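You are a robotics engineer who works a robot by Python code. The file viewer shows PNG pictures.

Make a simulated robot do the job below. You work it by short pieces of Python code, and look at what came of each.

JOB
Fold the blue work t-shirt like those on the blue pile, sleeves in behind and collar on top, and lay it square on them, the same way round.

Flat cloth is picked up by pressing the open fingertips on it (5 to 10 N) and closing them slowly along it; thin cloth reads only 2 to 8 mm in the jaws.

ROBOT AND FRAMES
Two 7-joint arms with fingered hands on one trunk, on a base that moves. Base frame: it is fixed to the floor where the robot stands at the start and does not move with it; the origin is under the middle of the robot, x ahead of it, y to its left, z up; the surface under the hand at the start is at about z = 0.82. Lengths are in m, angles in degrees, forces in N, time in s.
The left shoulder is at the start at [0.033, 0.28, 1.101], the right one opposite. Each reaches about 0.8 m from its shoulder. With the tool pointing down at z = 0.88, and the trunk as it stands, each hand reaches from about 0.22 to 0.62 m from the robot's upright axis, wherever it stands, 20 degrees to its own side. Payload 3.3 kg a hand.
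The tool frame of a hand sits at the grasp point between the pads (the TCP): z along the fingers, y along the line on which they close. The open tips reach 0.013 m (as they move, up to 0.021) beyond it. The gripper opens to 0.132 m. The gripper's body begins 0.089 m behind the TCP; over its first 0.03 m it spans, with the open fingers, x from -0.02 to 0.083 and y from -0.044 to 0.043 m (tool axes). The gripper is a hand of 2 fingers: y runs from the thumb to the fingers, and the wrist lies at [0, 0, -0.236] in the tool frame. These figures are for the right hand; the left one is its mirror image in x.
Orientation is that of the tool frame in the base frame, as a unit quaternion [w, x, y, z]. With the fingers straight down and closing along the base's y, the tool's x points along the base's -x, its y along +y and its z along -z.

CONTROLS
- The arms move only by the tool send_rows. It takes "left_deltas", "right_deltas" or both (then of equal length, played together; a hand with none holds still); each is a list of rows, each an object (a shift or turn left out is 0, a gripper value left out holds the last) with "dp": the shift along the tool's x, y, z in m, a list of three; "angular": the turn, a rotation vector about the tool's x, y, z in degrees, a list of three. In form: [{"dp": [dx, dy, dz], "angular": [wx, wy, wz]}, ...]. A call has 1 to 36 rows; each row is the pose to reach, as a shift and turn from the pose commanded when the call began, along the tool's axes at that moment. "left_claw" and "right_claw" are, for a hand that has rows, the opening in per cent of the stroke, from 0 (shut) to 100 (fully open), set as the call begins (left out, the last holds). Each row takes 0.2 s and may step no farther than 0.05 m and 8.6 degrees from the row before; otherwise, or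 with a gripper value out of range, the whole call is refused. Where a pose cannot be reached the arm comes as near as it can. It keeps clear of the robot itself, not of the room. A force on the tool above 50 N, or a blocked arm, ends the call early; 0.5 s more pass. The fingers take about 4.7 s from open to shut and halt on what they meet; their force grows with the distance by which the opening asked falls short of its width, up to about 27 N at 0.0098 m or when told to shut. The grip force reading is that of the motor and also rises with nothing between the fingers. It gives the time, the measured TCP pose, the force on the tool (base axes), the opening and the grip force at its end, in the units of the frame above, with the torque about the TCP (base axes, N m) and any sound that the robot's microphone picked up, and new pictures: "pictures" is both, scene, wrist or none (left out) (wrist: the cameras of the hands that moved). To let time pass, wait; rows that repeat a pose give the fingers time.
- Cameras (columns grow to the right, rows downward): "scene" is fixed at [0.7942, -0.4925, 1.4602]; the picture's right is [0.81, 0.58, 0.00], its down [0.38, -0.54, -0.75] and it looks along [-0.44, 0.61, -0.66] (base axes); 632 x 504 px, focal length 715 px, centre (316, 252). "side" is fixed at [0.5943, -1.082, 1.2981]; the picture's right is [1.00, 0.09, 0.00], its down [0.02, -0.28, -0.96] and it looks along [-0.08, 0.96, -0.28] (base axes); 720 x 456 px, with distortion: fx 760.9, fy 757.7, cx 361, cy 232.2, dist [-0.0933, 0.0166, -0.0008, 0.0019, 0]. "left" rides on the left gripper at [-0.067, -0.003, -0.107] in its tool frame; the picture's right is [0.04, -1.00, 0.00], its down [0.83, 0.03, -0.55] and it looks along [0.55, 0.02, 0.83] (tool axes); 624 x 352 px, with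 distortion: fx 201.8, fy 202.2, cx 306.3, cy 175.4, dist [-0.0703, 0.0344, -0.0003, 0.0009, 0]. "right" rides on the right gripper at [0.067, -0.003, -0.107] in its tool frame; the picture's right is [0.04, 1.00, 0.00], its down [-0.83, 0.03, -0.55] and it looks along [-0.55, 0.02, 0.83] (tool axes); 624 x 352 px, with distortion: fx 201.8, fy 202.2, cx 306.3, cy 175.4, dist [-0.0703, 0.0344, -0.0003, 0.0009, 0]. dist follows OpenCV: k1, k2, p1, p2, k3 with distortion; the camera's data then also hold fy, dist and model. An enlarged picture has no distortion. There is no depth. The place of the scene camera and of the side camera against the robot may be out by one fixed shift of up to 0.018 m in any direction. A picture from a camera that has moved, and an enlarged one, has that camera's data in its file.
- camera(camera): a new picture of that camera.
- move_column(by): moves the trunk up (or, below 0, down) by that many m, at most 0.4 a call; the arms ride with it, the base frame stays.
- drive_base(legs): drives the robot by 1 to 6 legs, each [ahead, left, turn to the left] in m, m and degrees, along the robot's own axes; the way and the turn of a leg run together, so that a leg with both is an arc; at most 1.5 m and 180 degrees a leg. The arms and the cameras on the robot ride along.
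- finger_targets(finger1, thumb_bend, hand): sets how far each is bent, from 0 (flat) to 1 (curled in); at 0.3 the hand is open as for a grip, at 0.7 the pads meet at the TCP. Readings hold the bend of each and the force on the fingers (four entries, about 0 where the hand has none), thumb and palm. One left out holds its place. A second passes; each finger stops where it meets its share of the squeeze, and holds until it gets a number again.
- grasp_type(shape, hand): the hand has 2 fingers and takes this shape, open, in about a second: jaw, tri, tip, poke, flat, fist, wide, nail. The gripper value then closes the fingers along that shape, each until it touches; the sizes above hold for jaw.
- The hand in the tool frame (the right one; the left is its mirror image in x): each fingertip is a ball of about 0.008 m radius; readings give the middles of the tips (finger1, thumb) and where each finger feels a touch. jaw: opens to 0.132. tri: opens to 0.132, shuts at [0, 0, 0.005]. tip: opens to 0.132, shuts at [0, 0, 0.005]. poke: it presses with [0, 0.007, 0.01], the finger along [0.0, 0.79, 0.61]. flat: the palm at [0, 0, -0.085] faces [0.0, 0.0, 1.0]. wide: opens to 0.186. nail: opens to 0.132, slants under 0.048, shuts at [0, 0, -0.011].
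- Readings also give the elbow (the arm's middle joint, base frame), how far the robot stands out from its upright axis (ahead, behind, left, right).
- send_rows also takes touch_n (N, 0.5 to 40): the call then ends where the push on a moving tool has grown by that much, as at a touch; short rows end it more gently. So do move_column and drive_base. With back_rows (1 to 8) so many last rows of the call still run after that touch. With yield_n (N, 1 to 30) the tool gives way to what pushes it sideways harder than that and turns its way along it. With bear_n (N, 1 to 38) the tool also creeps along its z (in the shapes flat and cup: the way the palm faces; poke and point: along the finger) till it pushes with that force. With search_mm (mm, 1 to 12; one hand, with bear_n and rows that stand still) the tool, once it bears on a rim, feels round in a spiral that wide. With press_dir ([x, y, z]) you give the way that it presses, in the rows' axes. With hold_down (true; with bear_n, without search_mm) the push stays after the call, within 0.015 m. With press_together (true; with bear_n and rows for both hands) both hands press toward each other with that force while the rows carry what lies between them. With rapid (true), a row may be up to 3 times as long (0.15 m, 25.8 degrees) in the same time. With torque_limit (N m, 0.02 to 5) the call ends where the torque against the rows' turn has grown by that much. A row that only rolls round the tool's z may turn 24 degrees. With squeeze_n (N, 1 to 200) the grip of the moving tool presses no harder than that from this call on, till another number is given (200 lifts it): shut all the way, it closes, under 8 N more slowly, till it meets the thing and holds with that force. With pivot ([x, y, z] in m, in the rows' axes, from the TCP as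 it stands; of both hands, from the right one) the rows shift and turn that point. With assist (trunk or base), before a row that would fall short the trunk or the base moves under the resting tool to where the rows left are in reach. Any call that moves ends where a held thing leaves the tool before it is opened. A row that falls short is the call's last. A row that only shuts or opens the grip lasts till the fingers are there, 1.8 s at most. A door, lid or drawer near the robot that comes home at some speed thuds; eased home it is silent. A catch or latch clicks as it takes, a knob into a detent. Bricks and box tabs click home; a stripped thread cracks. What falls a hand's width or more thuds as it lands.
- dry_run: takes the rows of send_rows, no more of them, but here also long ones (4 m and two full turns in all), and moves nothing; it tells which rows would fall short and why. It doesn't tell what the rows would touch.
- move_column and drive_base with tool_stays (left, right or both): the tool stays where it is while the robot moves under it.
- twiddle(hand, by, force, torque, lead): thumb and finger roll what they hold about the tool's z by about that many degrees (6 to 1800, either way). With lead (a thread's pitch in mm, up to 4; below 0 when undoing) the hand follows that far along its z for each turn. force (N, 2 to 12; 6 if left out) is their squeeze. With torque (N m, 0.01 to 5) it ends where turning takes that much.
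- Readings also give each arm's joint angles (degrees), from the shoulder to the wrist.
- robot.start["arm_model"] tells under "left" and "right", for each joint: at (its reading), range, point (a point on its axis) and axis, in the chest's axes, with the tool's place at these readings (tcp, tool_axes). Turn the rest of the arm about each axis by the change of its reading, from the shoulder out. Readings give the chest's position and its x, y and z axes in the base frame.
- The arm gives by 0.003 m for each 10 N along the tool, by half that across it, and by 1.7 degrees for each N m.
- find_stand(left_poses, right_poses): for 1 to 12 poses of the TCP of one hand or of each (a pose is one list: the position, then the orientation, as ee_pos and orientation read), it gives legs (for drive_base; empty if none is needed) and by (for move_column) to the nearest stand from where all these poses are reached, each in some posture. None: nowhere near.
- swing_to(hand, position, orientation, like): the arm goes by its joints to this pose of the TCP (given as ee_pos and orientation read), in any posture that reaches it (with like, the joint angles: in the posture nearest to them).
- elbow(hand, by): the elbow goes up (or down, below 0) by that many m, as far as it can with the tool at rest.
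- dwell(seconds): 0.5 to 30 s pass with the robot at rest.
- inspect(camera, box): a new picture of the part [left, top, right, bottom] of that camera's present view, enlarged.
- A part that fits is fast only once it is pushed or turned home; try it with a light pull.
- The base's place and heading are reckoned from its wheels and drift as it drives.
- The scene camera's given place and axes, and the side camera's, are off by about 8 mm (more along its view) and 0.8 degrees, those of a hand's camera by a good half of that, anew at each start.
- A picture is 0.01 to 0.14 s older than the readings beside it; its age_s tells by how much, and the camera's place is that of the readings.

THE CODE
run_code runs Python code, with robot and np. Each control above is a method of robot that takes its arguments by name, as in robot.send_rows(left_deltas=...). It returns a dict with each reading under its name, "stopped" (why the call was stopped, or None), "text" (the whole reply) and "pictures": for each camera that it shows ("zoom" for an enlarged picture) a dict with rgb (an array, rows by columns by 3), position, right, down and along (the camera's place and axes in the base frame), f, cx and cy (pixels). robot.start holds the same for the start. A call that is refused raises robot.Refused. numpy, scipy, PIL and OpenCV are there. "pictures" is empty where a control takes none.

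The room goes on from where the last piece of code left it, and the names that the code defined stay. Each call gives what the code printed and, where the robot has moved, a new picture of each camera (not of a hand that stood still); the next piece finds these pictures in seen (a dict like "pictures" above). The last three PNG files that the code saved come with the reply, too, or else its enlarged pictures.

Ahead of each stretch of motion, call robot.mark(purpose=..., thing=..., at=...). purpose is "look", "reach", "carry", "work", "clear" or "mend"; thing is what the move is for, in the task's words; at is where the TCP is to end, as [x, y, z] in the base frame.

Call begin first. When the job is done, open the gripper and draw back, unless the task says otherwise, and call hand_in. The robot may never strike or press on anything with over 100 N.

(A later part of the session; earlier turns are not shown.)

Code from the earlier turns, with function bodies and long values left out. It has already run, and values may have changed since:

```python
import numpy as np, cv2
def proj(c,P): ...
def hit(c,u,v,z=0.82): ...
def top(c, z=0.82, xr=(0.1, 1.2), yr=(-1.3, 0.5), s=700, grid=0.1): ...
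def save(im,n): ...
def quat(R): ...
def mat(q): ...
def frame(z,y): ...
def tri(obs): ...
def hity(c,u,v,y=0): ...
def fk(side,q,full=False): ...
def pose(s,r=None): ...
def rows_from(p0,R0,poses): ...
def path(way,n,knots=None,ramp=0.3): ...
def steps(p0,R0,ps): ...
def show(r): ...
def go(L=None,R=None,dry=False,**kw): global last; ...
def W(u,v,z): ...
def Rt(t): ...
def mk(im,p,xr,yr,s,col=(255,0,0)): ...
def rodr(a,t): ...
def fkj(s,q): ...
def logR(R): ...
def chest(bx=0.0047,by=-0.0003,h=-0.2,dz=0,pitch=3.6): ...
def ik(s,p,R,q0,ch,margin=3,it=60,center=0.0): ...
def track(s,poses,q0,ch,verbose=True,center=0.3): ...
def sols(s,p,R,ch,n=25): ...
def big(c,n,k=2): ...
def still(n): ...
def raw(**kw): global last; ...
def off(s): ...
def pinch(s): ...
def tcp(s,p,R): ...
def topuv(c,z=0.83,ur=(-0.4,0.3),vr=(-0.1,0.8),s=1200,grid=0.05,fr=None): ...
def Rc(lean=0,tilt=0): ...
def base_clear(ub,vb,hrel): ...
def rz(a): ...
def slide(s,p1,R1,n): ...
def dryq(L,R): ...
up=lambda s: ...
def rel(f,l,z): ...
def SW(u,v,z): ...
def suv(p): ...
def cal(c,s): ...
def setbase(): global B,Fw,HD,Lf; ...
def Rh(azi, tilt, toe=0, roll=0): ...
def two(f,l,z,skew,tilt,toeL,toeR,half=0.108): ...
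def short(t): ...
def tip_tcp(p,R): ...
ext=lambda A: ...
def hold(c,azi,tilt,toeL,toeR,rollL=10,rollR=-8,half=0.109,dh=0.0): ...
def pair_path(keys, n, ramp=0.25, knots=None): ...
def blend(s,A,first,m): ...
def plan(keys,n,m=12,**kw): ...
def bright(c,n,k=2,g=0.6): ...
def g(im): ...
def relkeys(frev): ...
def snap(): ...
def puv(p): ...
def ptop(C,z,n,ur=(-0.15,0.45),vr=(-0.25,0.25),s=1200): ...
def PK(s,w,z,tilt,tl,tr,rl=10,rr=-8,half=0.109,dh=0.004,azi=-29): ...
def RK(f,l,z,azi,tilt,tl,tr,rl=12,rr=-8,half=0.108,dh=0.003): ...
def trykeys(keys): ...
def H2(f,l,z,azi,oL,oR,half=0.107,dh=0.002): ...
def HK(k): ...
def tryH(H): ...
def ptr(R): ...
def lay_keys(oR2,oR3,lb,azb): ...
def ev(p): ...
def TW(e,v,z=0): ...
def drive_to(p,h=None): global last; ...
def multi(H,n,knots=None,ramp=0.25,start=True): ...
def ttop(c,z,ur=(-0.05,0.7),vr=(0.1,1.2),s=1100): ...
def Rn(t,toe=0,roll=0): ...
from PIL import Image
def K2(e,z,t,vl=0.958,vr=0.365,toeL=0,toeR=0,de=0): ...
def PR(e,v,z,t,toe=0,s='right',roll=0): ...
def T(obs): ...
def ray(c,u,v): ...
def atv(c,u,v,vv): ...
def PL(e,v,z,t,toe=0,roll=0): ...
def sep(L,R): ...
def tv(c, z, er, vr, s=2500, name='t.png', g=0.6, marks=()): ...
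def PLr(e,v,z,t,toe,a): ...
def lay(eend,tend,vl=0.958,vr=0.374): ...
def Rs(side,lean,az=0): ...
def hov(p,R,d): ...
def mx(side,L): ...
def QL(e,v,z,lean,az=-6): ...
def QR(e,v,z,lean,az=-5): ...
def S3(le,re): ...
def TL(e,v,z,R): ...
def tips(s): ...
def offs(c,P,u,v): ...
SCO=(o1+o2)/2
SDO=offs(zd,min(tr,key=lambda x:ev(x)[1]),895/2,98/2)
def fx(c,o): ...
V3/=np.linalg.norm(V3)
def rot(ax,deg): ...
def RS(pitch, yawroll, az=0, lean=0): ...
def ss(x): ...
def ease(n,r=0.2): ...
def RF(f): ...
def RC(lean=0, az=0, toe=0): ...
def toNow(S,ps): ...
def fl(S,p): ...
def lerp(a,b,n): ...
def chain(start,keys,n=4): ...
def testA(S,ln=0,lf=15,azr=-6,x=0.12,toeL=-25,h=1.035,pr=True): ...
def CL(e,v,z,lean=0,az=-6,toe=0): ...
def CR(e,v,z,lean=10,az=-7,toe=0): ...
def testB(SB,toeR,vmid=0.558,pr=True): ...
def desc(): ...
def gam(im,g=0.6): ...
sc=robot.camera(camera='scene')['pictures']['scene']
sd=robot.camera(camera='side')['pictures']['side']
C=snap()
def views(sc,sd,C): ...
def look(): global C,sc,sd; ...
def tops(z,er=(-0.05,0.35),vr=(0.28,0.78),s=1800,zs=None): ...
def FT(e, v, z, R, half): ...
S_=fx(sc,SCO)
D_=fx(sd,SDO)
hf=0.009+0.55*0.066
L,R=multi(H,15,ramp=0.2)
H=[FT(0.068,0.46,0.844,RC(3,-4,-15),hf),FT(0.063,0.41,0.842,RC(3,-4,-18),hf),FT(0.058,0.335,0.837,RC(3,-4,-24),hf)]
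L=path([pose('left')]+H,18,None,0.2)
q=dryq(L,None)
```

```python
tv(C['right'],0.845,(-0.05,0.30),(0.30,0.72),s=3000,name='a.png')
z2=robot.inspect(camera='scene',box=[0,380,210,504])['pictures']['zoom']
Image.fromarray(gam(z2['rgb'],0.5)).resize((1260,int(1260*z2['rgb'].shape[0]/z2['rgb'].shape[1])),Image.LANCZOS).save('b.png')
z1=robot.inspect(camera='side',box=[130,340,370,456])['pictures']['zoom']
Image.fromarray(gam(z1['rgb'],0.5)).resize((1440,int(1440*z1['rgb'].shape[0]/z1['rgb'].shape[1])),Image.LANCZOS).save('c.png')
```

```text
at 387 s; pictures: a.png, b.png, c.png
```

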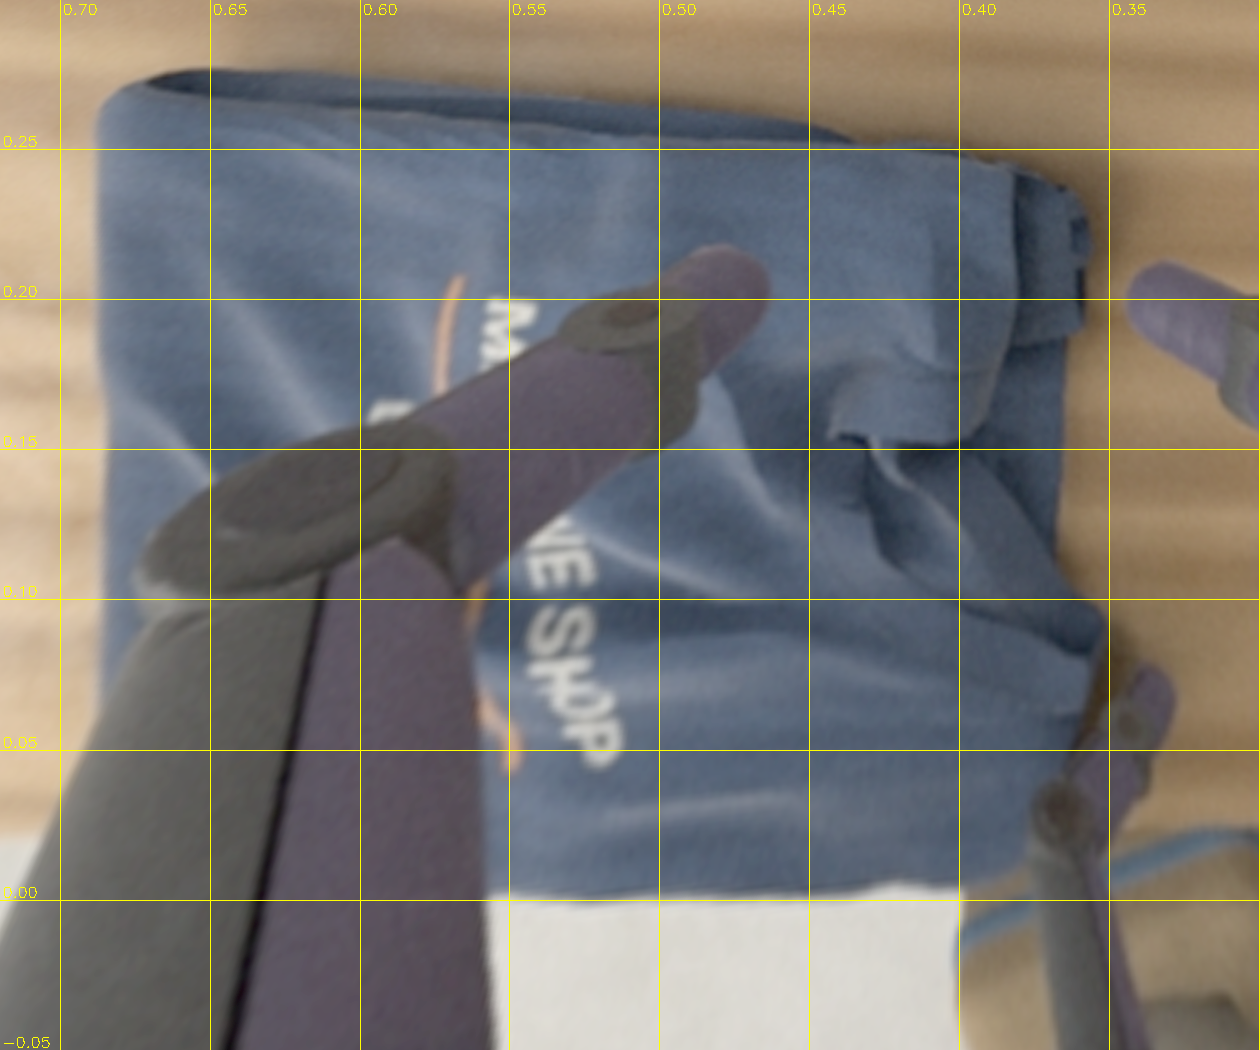

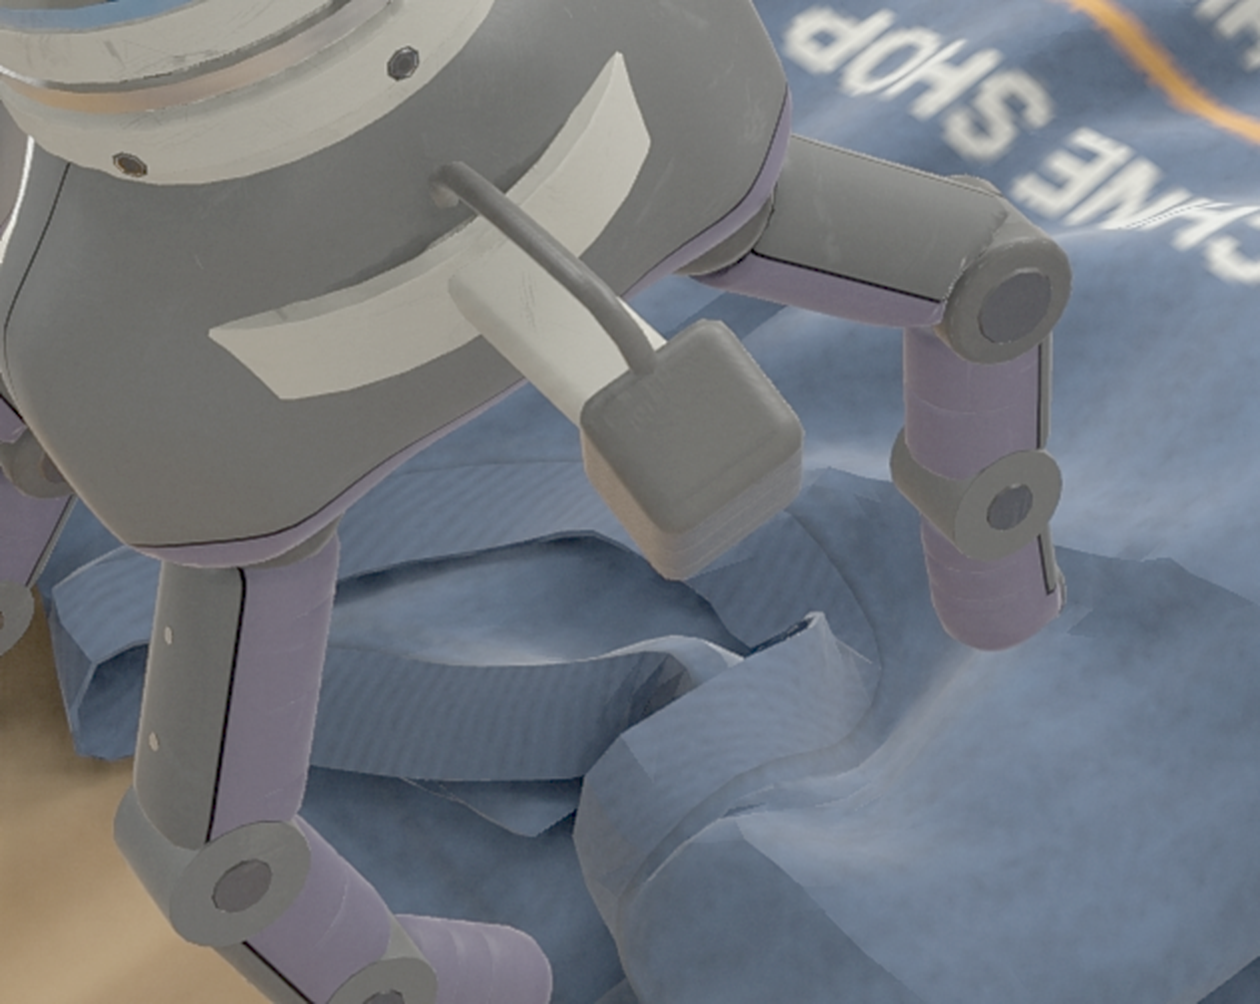

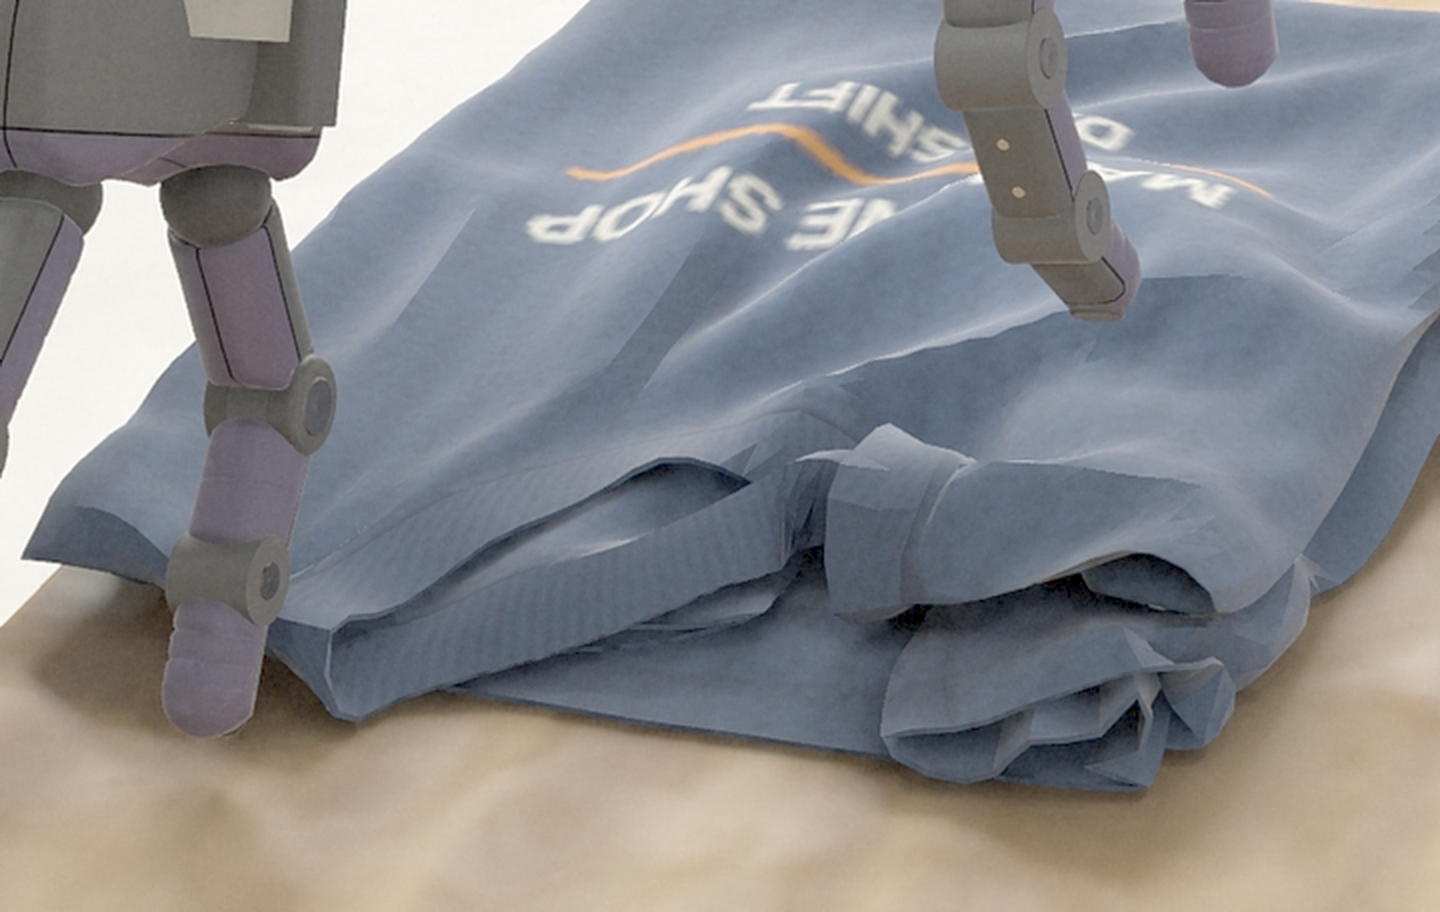

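```python
S_=fx(sc,SCO); D_=fx(sd,SDO)
def zs(x,y): return (S_,x/6,380+y/6)
def zd(x,y): return (D_,130+x/6,340+y/6)
print('back band top at far',T([zs(690,638),zd(800,458)]))
print('front band kink',T([zs(820,615),zd(890,425)]))
print('front band edge centre',T([zs(590,535),zd(680,460)]))
print('near tip top',T([zs(95,660),zd(332,630)]))
print('near tip bottom',T([zs(80,752),zd(345,718)]))
print('far hinge band edge',T([zs(577,830),zd(835,610)]))
print('neck V',T([zs(700,590),zd(750,482)]))
```

```text
back band top at far (array([0.158, 0.416, 0.824]), array([0.009, 0.009]))
front band kink (array([0.17 , 0.433, 0.824]), array([0.009, 0.009]))
front band edge centre (array([0.13 , 0.416, 0.822]), array([0.007, 0.007]))
near tip top (array([0.087, 0.348, 0.816]), array([0.008, 0.008]))
near tip bottom (array([0.092, 0.339, 0.804]), array([0.007, 0.007]))
far hinge band edge (array([0.171, 0.386, 0.813]), array([0.005, 0.005]))
neck V (array([0.144, 0.425, 0.812]), array([0.009, 0.009]))
at 387 s; pictures: none, as the robot has not moved
```

```python
def zc(z,W):
    k=W/z['rgb'].shape[1]; c=dict(z); c['f']=z['f']*k; c['fy']=None; c['cx']=(z['cx']+.5)*k-.5; c['cy']=(z['cy']+.5)*k-.5; c['dist']=None; return c
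def prj(c,P):
    d=np.asarray(P)-np.array(c['position']); X,Y,Z=d@np.array(c['right']),d@np.array(c['down']),d@np.array(c['along'])
    return np.array([c['f']*X/Z+c['cx'],c['f']*Y/Z+c['cy']]),Z
ZS=zc(z2,1260); ZD=zc(z1,1440)
tl=tips('left'); tr=tips('right')
def fit(c,obs):
    A=[];b=[]
    for P,uv in obs:
        p,Z=prj(c,P); e=(np.array(uv)-p)*Z/c['f']; b.append(e)
    b=np.array(b); print(np.round(b,4)); m=b.mean(0)
    c=dict(c); c['position']=np.array(c['position'])-m[0]*np.array(c['right'])-m[1]*np.array(c['down']); return c
ZS=fit(ZS,[(tr[1],(990,595)),(tr[0],(497,985))]); ZD=fit(ZD,[(tl[1],(207,695)),(tr[1],(1232,47)),(tr[0],(1103,280))])
for nm,a,b in [('back band top at far',(690,638),(800,458)),('front band kink',(820,615),(890,425)),('front band edge centre',(590,535),(680,460)),('near tip top',(95,660),(332,630)),('near tip bottom',(80,752),(345,718)),('far hinge band edge',(577,830),(835,610)),('neck V',(700,590),(750,482))]:
    print(nm,T([(ZS,*a),(ZD,*b)]))
```

```text
[[-0.0016 -0.0196]
 [ 0.0023 -0.0217]]
[[-0.0022 -0.0092]
 [-0.0069 -0.0081]
 [-0.0038 -0.0069]]
back band top at far (array([0.146, 0.42 , 0.851]), array([0., 0.]))
front band kink (array([0.159, 0.437, 0.851]), array([0., 0.]))
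front band edge centre (array([0.118, 0.42 , 0.848]), array([0.002, 0.002]))
near tip top (array([0.076, 0.353, 0.842]), array([0.001, 0.001]))
near tip bottom (array([0.081, 0.344, 0.83 ]), array([0.002, 0.002]))
far hinge band edge (array([0.16 , 0.39 , 0.839]), array([0.004, 0.004]))
neck V (array([0.131, 0.43 , 0.839]), array([0., 0.]))
at 387 s; pictures: none, as the robot has not moved
```

```python
def FT(e,v,z,R,half):
    y=R[:,1]*np.sign(R[:,1]@V3)
    return (TW(e,v,z)-half*y-0.005*R[:,2],R)
hf=0.0445
Rr=TL(0.335,0.33,0.965,RC(16,-4,2))
HA=[(FT(0.066,0.345,0.880,RC(3,4,-23),hf),TL(0.28,0.36,0.955,RC(13,-4,5))),
    (FT(0.110,0.410,0.880,RC(3,20,-20),hf),TL(0.33,0.333,0.964,RC(16,-4,2))),
    (FT(0.124,0.414,0.841,RC(3,24,-20),hf),Rr)]
HB=[FT(0.150,0.386,0.837,RC(4,24,-20),hf),FT(0.183,0.354,0.837,RC(5,24,-20),hf)]
L,R=multi(HA,13,ramp=0.2)
print(mx('left',L),mx('right',R),dryq(L,R))
L2=path([HA[-1][0]]+HB,8,None,0.3)
print(dryq(L+L2,R+[R[-1]]*8))
```

```text
[0.021 3.12 ] [0.017 1.019] every row is in reach
left hand would fall short: row 18, 19, 20, 21 (row 18: the arm would meet the robot's body; short by 0.008 m and 0.0 degrees; no clear posture reaches the last pose from
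at 387 s; pictures: scene, side
```

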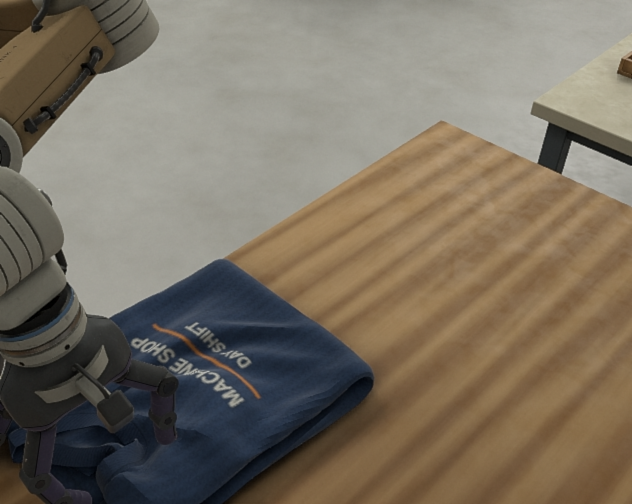

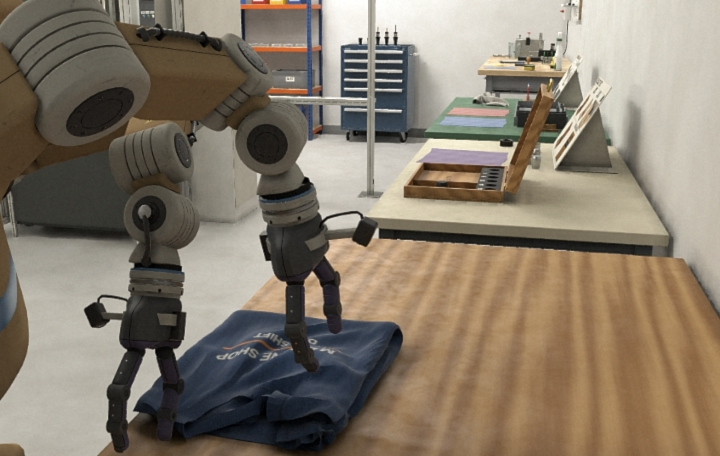

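```python
for az,toe,lean in ((24,-26,5),(24,-30,5),(10,-28,10),(24,-26,14),(24,-33,12),(10,-34,10)):
    a=FT(0.187,0.350,0.837,RC(lean,az,toe),hf)
    print(az,toe,lean,dryq(L+[a],R+[R[-1]])[:130])
```

```text
24 -26 5 left hand would fall short: row 14 (row 14: the arm would meet the robot's body; short by 0.016 m and 1.0 degrees; no clear postur
24 -30 5 every row is in reach
10 -28 10 every row is in reach
24 -26 14 every row is in reach
24 -33 12 every row is in reach
10 -34 10 every row is in reach
at 387 s; pictures: scene, side
```

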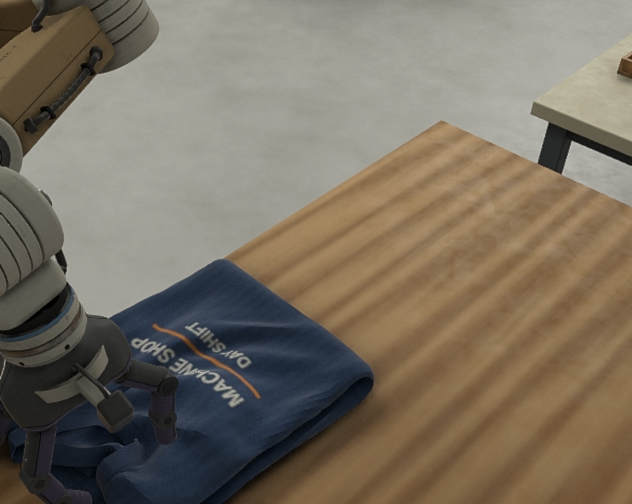

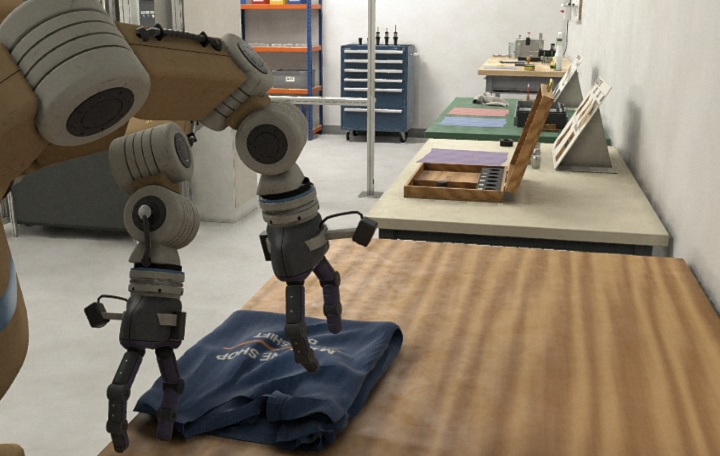

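```python
hf=0.0545
HA=[(FT(0.066,0.352,0.880,RC(4,4,-23),hf),TL(0.28,0.36,0.955,RC(13,-4,5))),
    (FT(0.113,0.413,0.880,RC(8,18,-19),hf),TL(0.335,0.333,0.964,RC(16,-4,2))),
    (FT(0.124,0.415,0.841,RC(9,22,-18),hf),TL(0.345,0.325,0.965,RC(16,-4,2)))]
HB=[FT(0.150,0.386,0.837,RC(12,22,-24),hf),FT(0.185,0.352,0.837,RC(15,22,-29),hf)]
L,R=multi(HA,13,ramp=0.2)
L2=path([HA[-1][0]]+HB,8,None,0.3)
q=dryq(L+L2,R+[R[-1]]*8); print(mx('left',L),mx('right',R),q)
robot.mark(purpose='reach',thing='blue work t-shirt',at=[float(x) for x in HA[-1][0][0]])
if 'every' in q:
    r=go(L,R,left_claw=70)
    for s in ('left','right'): print(s,[np.round(ev(t),3) for t in tips(s)])
    look()
    def zooms(bs=(0,330,260,504),bd=(130,320,400,456)):
        global z1,z2
        z2=robot.inspect(camera='scene',box=list(bs))['pictures']['zoom']
        Image.fromarray(gam(z2['rgb'],0.5)).resize((1300,int(1300*z2['rgb'].shape[0]/z2['rgb'].shape[1])),Image.LANCZOS).save('a.png')
        z1=robot.inspect(camera='side',box=list(bd))['pictures']['zoom']
        Image.fromarray(gam(z1['rgb'],0.5)).resize((1440,int(1440*z1['rgb'].shape[0]/z1['rgb'].shape[1])),Image.LANCZOS).save('b.png')
        Image.fromarray(np.vstack([gam(C['left']['rgb']),gam(C['right']['rgb'])])).resize((1248,1408),Image.LANCZOS).save('c.png')
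    zooms()
```

```text
[0.021 3.154] [0.016 1.012] every row is in reach
t 390.2 stopped None
left [0.4024, -0.3455, 0.8622] z [ 0.23 -0.26 -0.94] F [0.0, 0.0, 0.1] w 0.0922 g 0.1 tips [[0.0001, 0.0542, 0.0053], [-0.0003, -0.0541, 0.0051]] q [113.3, -8.7, -103.5, 86.0, -57.7, 8.5, 102.2]
right [0.5966, -0.417, 0.9707] z [ 0.28 -0.02 -0.96] F [0.2, 0.7, 0.0] w 0.0651 g 0.0 tips [[0.0003, 0.0404, 0.0046], [-0.0004, -0.0414, 0.0052]] q [128.9, -2.0, -135.9, 55.2, -65.6, 39.2, -98.6]
base [-0.0021, -0.3514, 12.7] chest [0.0165, -0.3487, 1.0989] [0.9741, 0.2164, -0.0652]
left [array([0.163, 0.319, 0.874]), array([0.124, 0.414, 0.84 ])]
right [array([0.343, 0.285, 0.965]), array([0.348, 0.366, 0.967])]
at 390 s; pictures: scene, right, left, side, a.png, b.png, c.png
```

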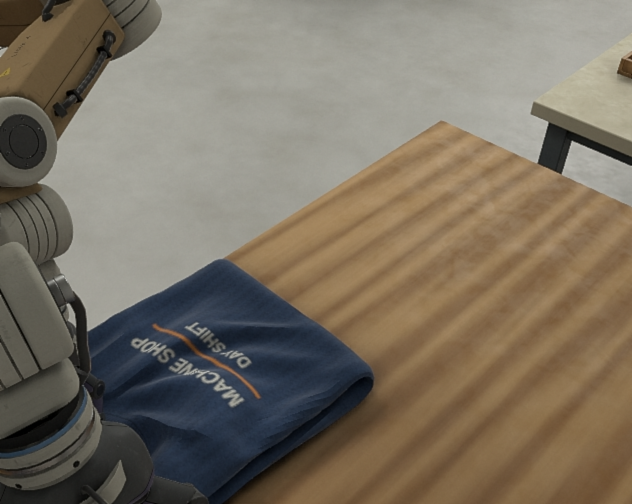

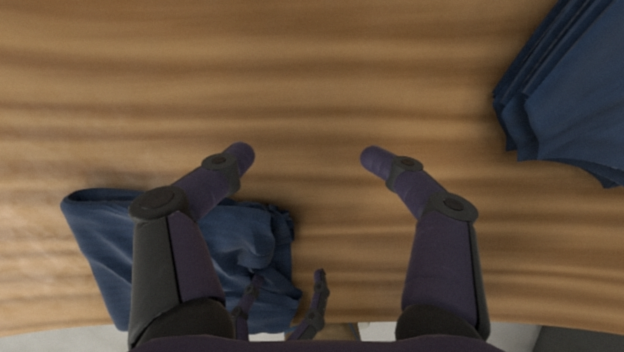

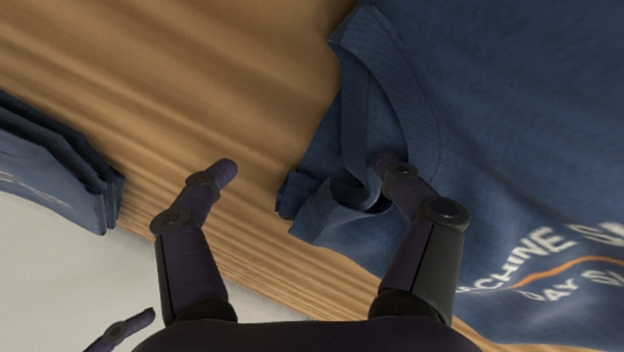

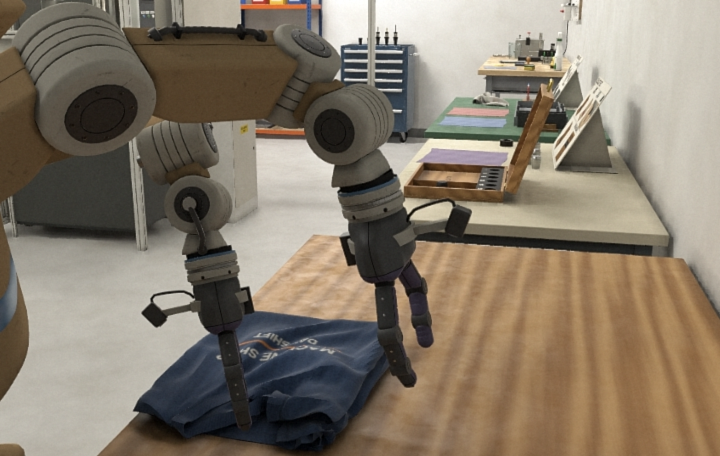

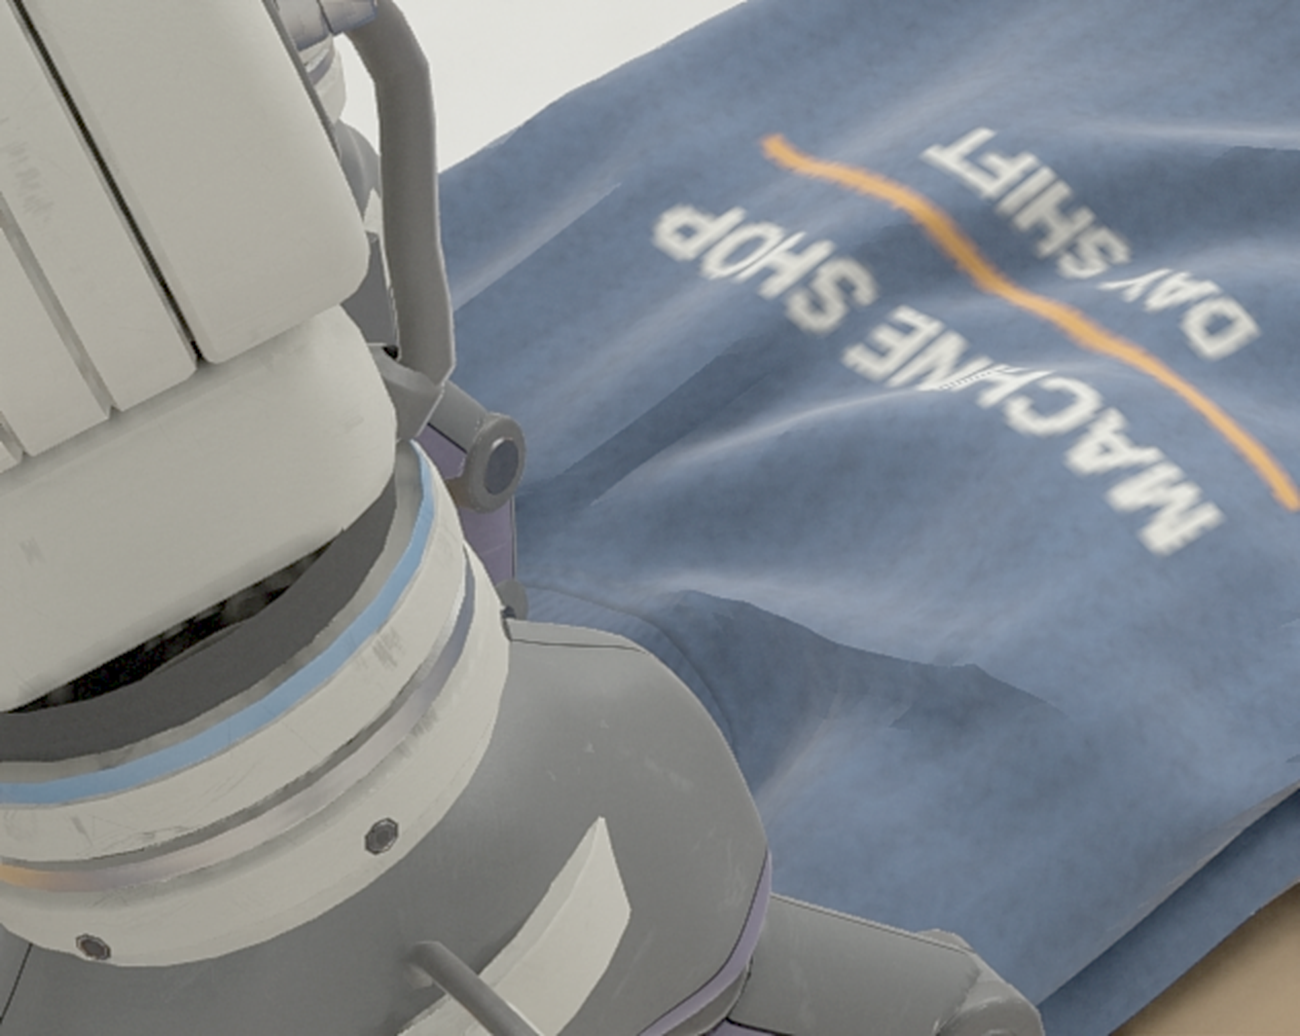

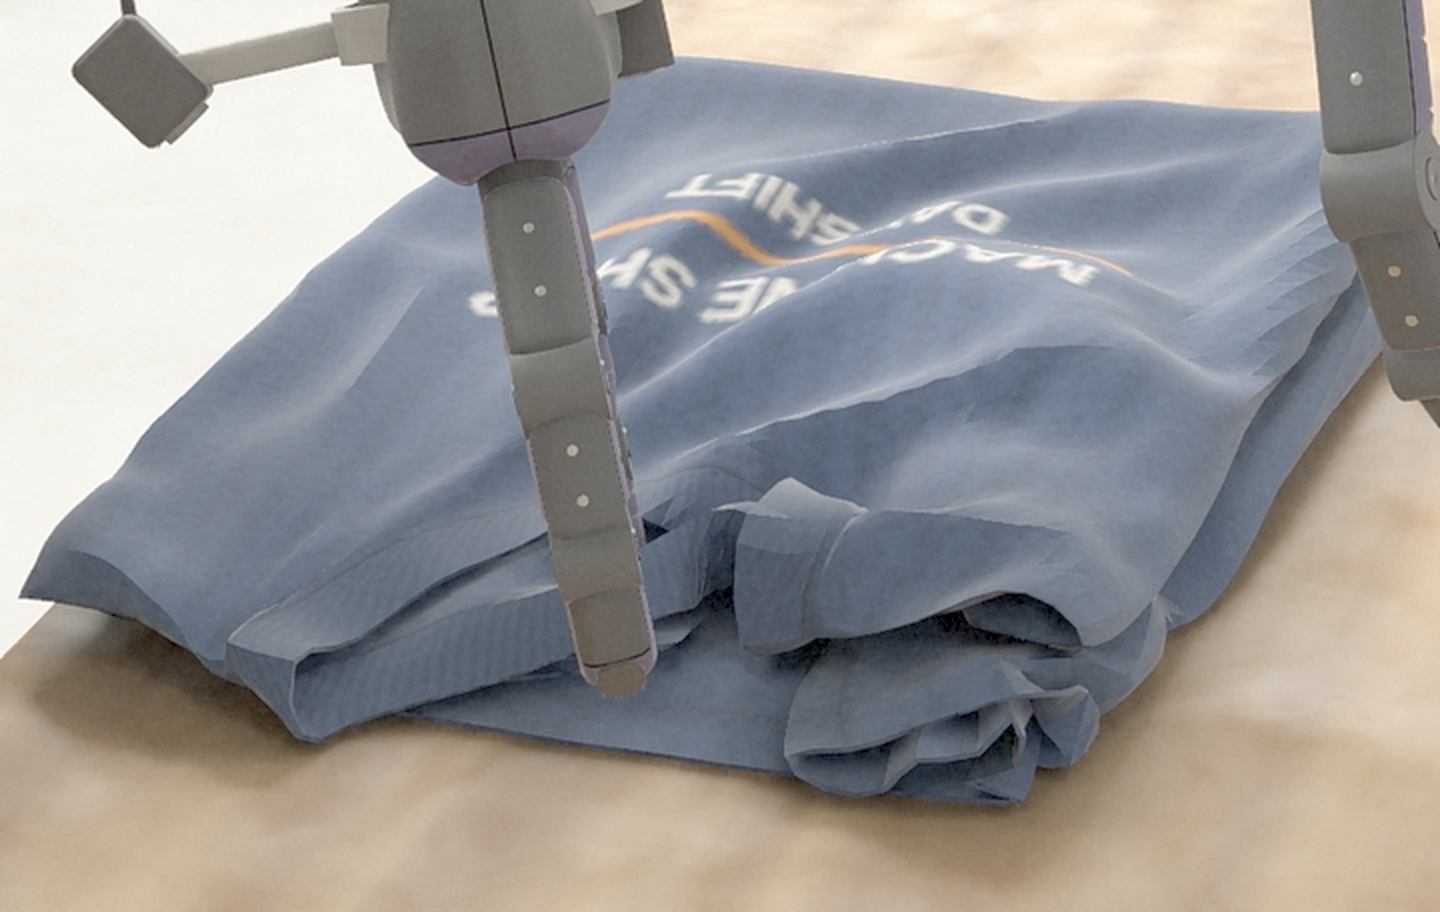

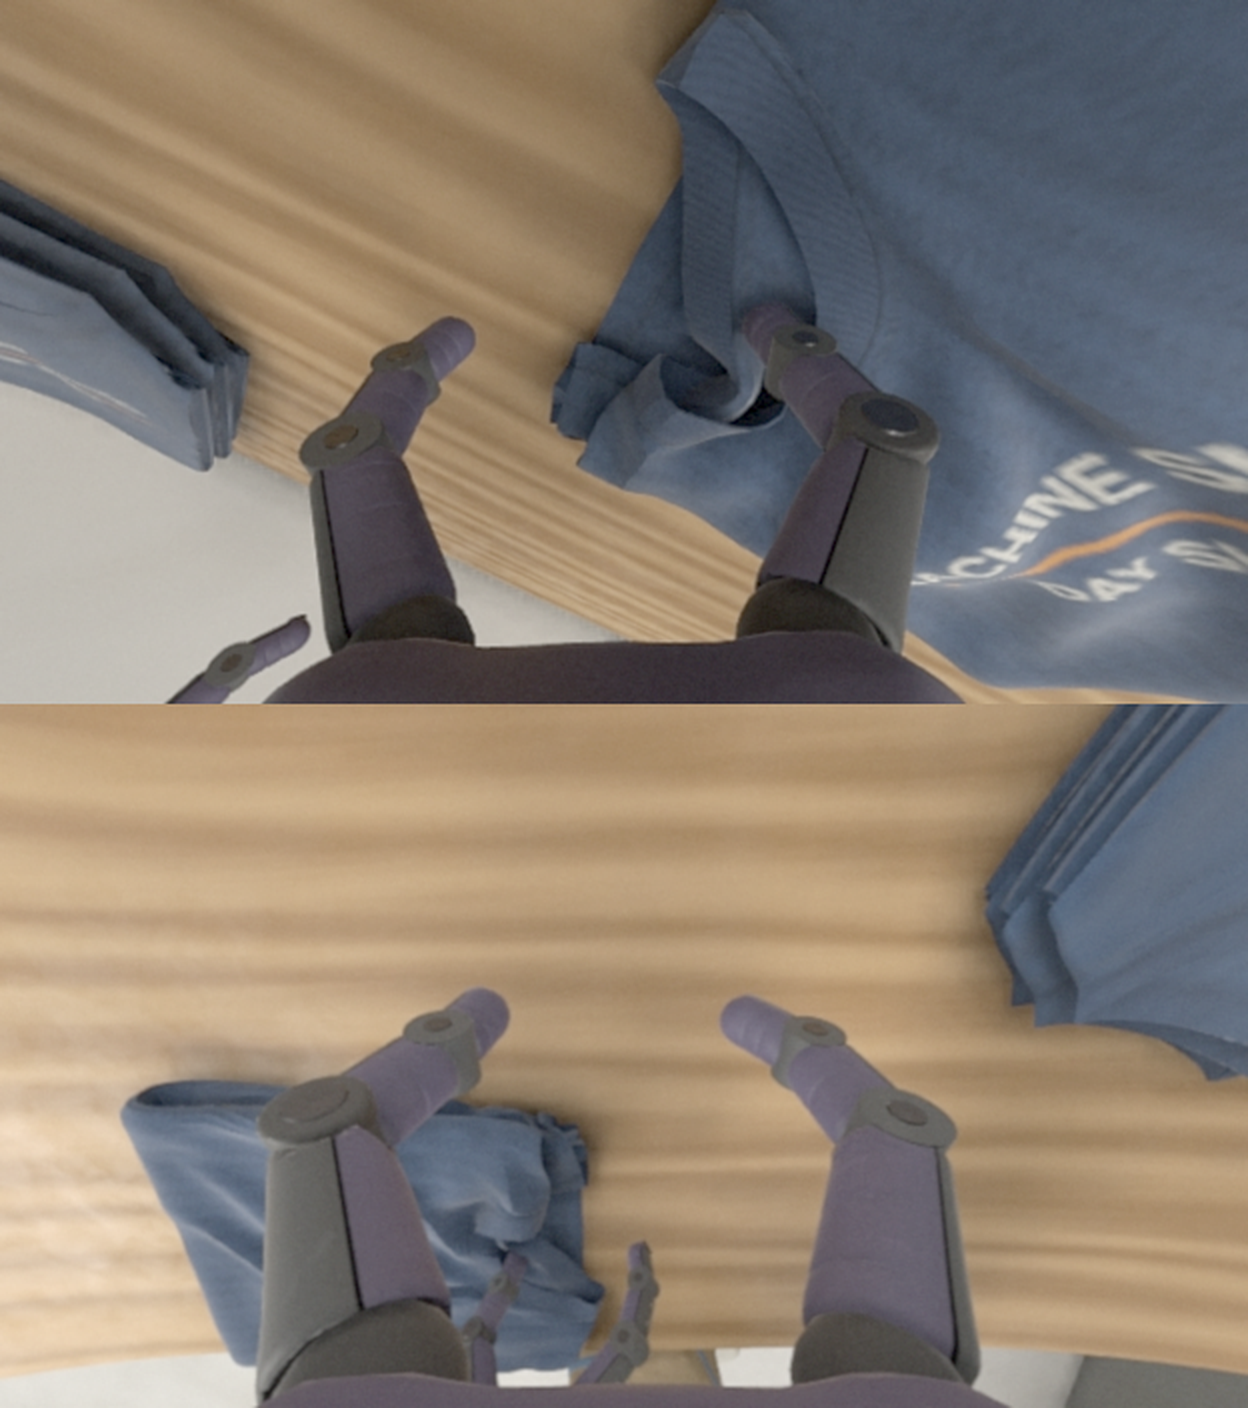

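```python
HB=[FT(0.142,0.403,0.836,RC(11,22,-21),hf),FT(0.164,0.378,0.837,RC(13,22,-25),hf),FT(0.187,0.352,0.838,RC(15,22,-29),hf)]
L=path([pose('left')]+HB,12,None,0.25)
q=dryq(L,None); print(mx('left',L),q)
robot.mark(purpose='work',thing='blue work t-shirt',at=[float(x) for x in HB[-1][0]])
if 'every' in q:
    r=go(L,None)
    for s in ('left',): print(s,[np.round(ev(t),3) for t in tips(s)])
    look(); zooms()
```

```text
[0.009 1.31 ] every row is in reach
t 393.1 stopped None
left [0.4542, -0.4128, 0.8687] z [ 0.36 -0.39 -0.85] F [0.2, 0.0, -0.2] w 0.0925 g 0.0 tips [[0.0001, 0.0542, 0.0053], [0.0004, -0.055, 0.0057]] q [109.3, -15.6, -104.6, 73.7, -48.6, 1.8, 100.2]
right [0.5965, -0.4172, 0.9707] z [ 0.28 -0.02 -0.96] F [0.5, 0.8, 0.0] w 0.0651 g 0.1 tips [[0.0003, 0.0404, 0.0046], [-0.0004, -0.0414, 0.0052]] q [128.9, -2.0, -135.9, 55.2, -65.7, 39.2, -98.6]
base [-0.0021, -0.3514, 12.7] chest [0.0165, -0.349, 1.0987] [0.9741, 0.2164, -0.0653]
left [array([0.223, 0.263, 0.89 ]), array([0.187, 0.352, 0.838])]
at 393 s; pictures: scene, left, side, a.png, b.png, c.png
```

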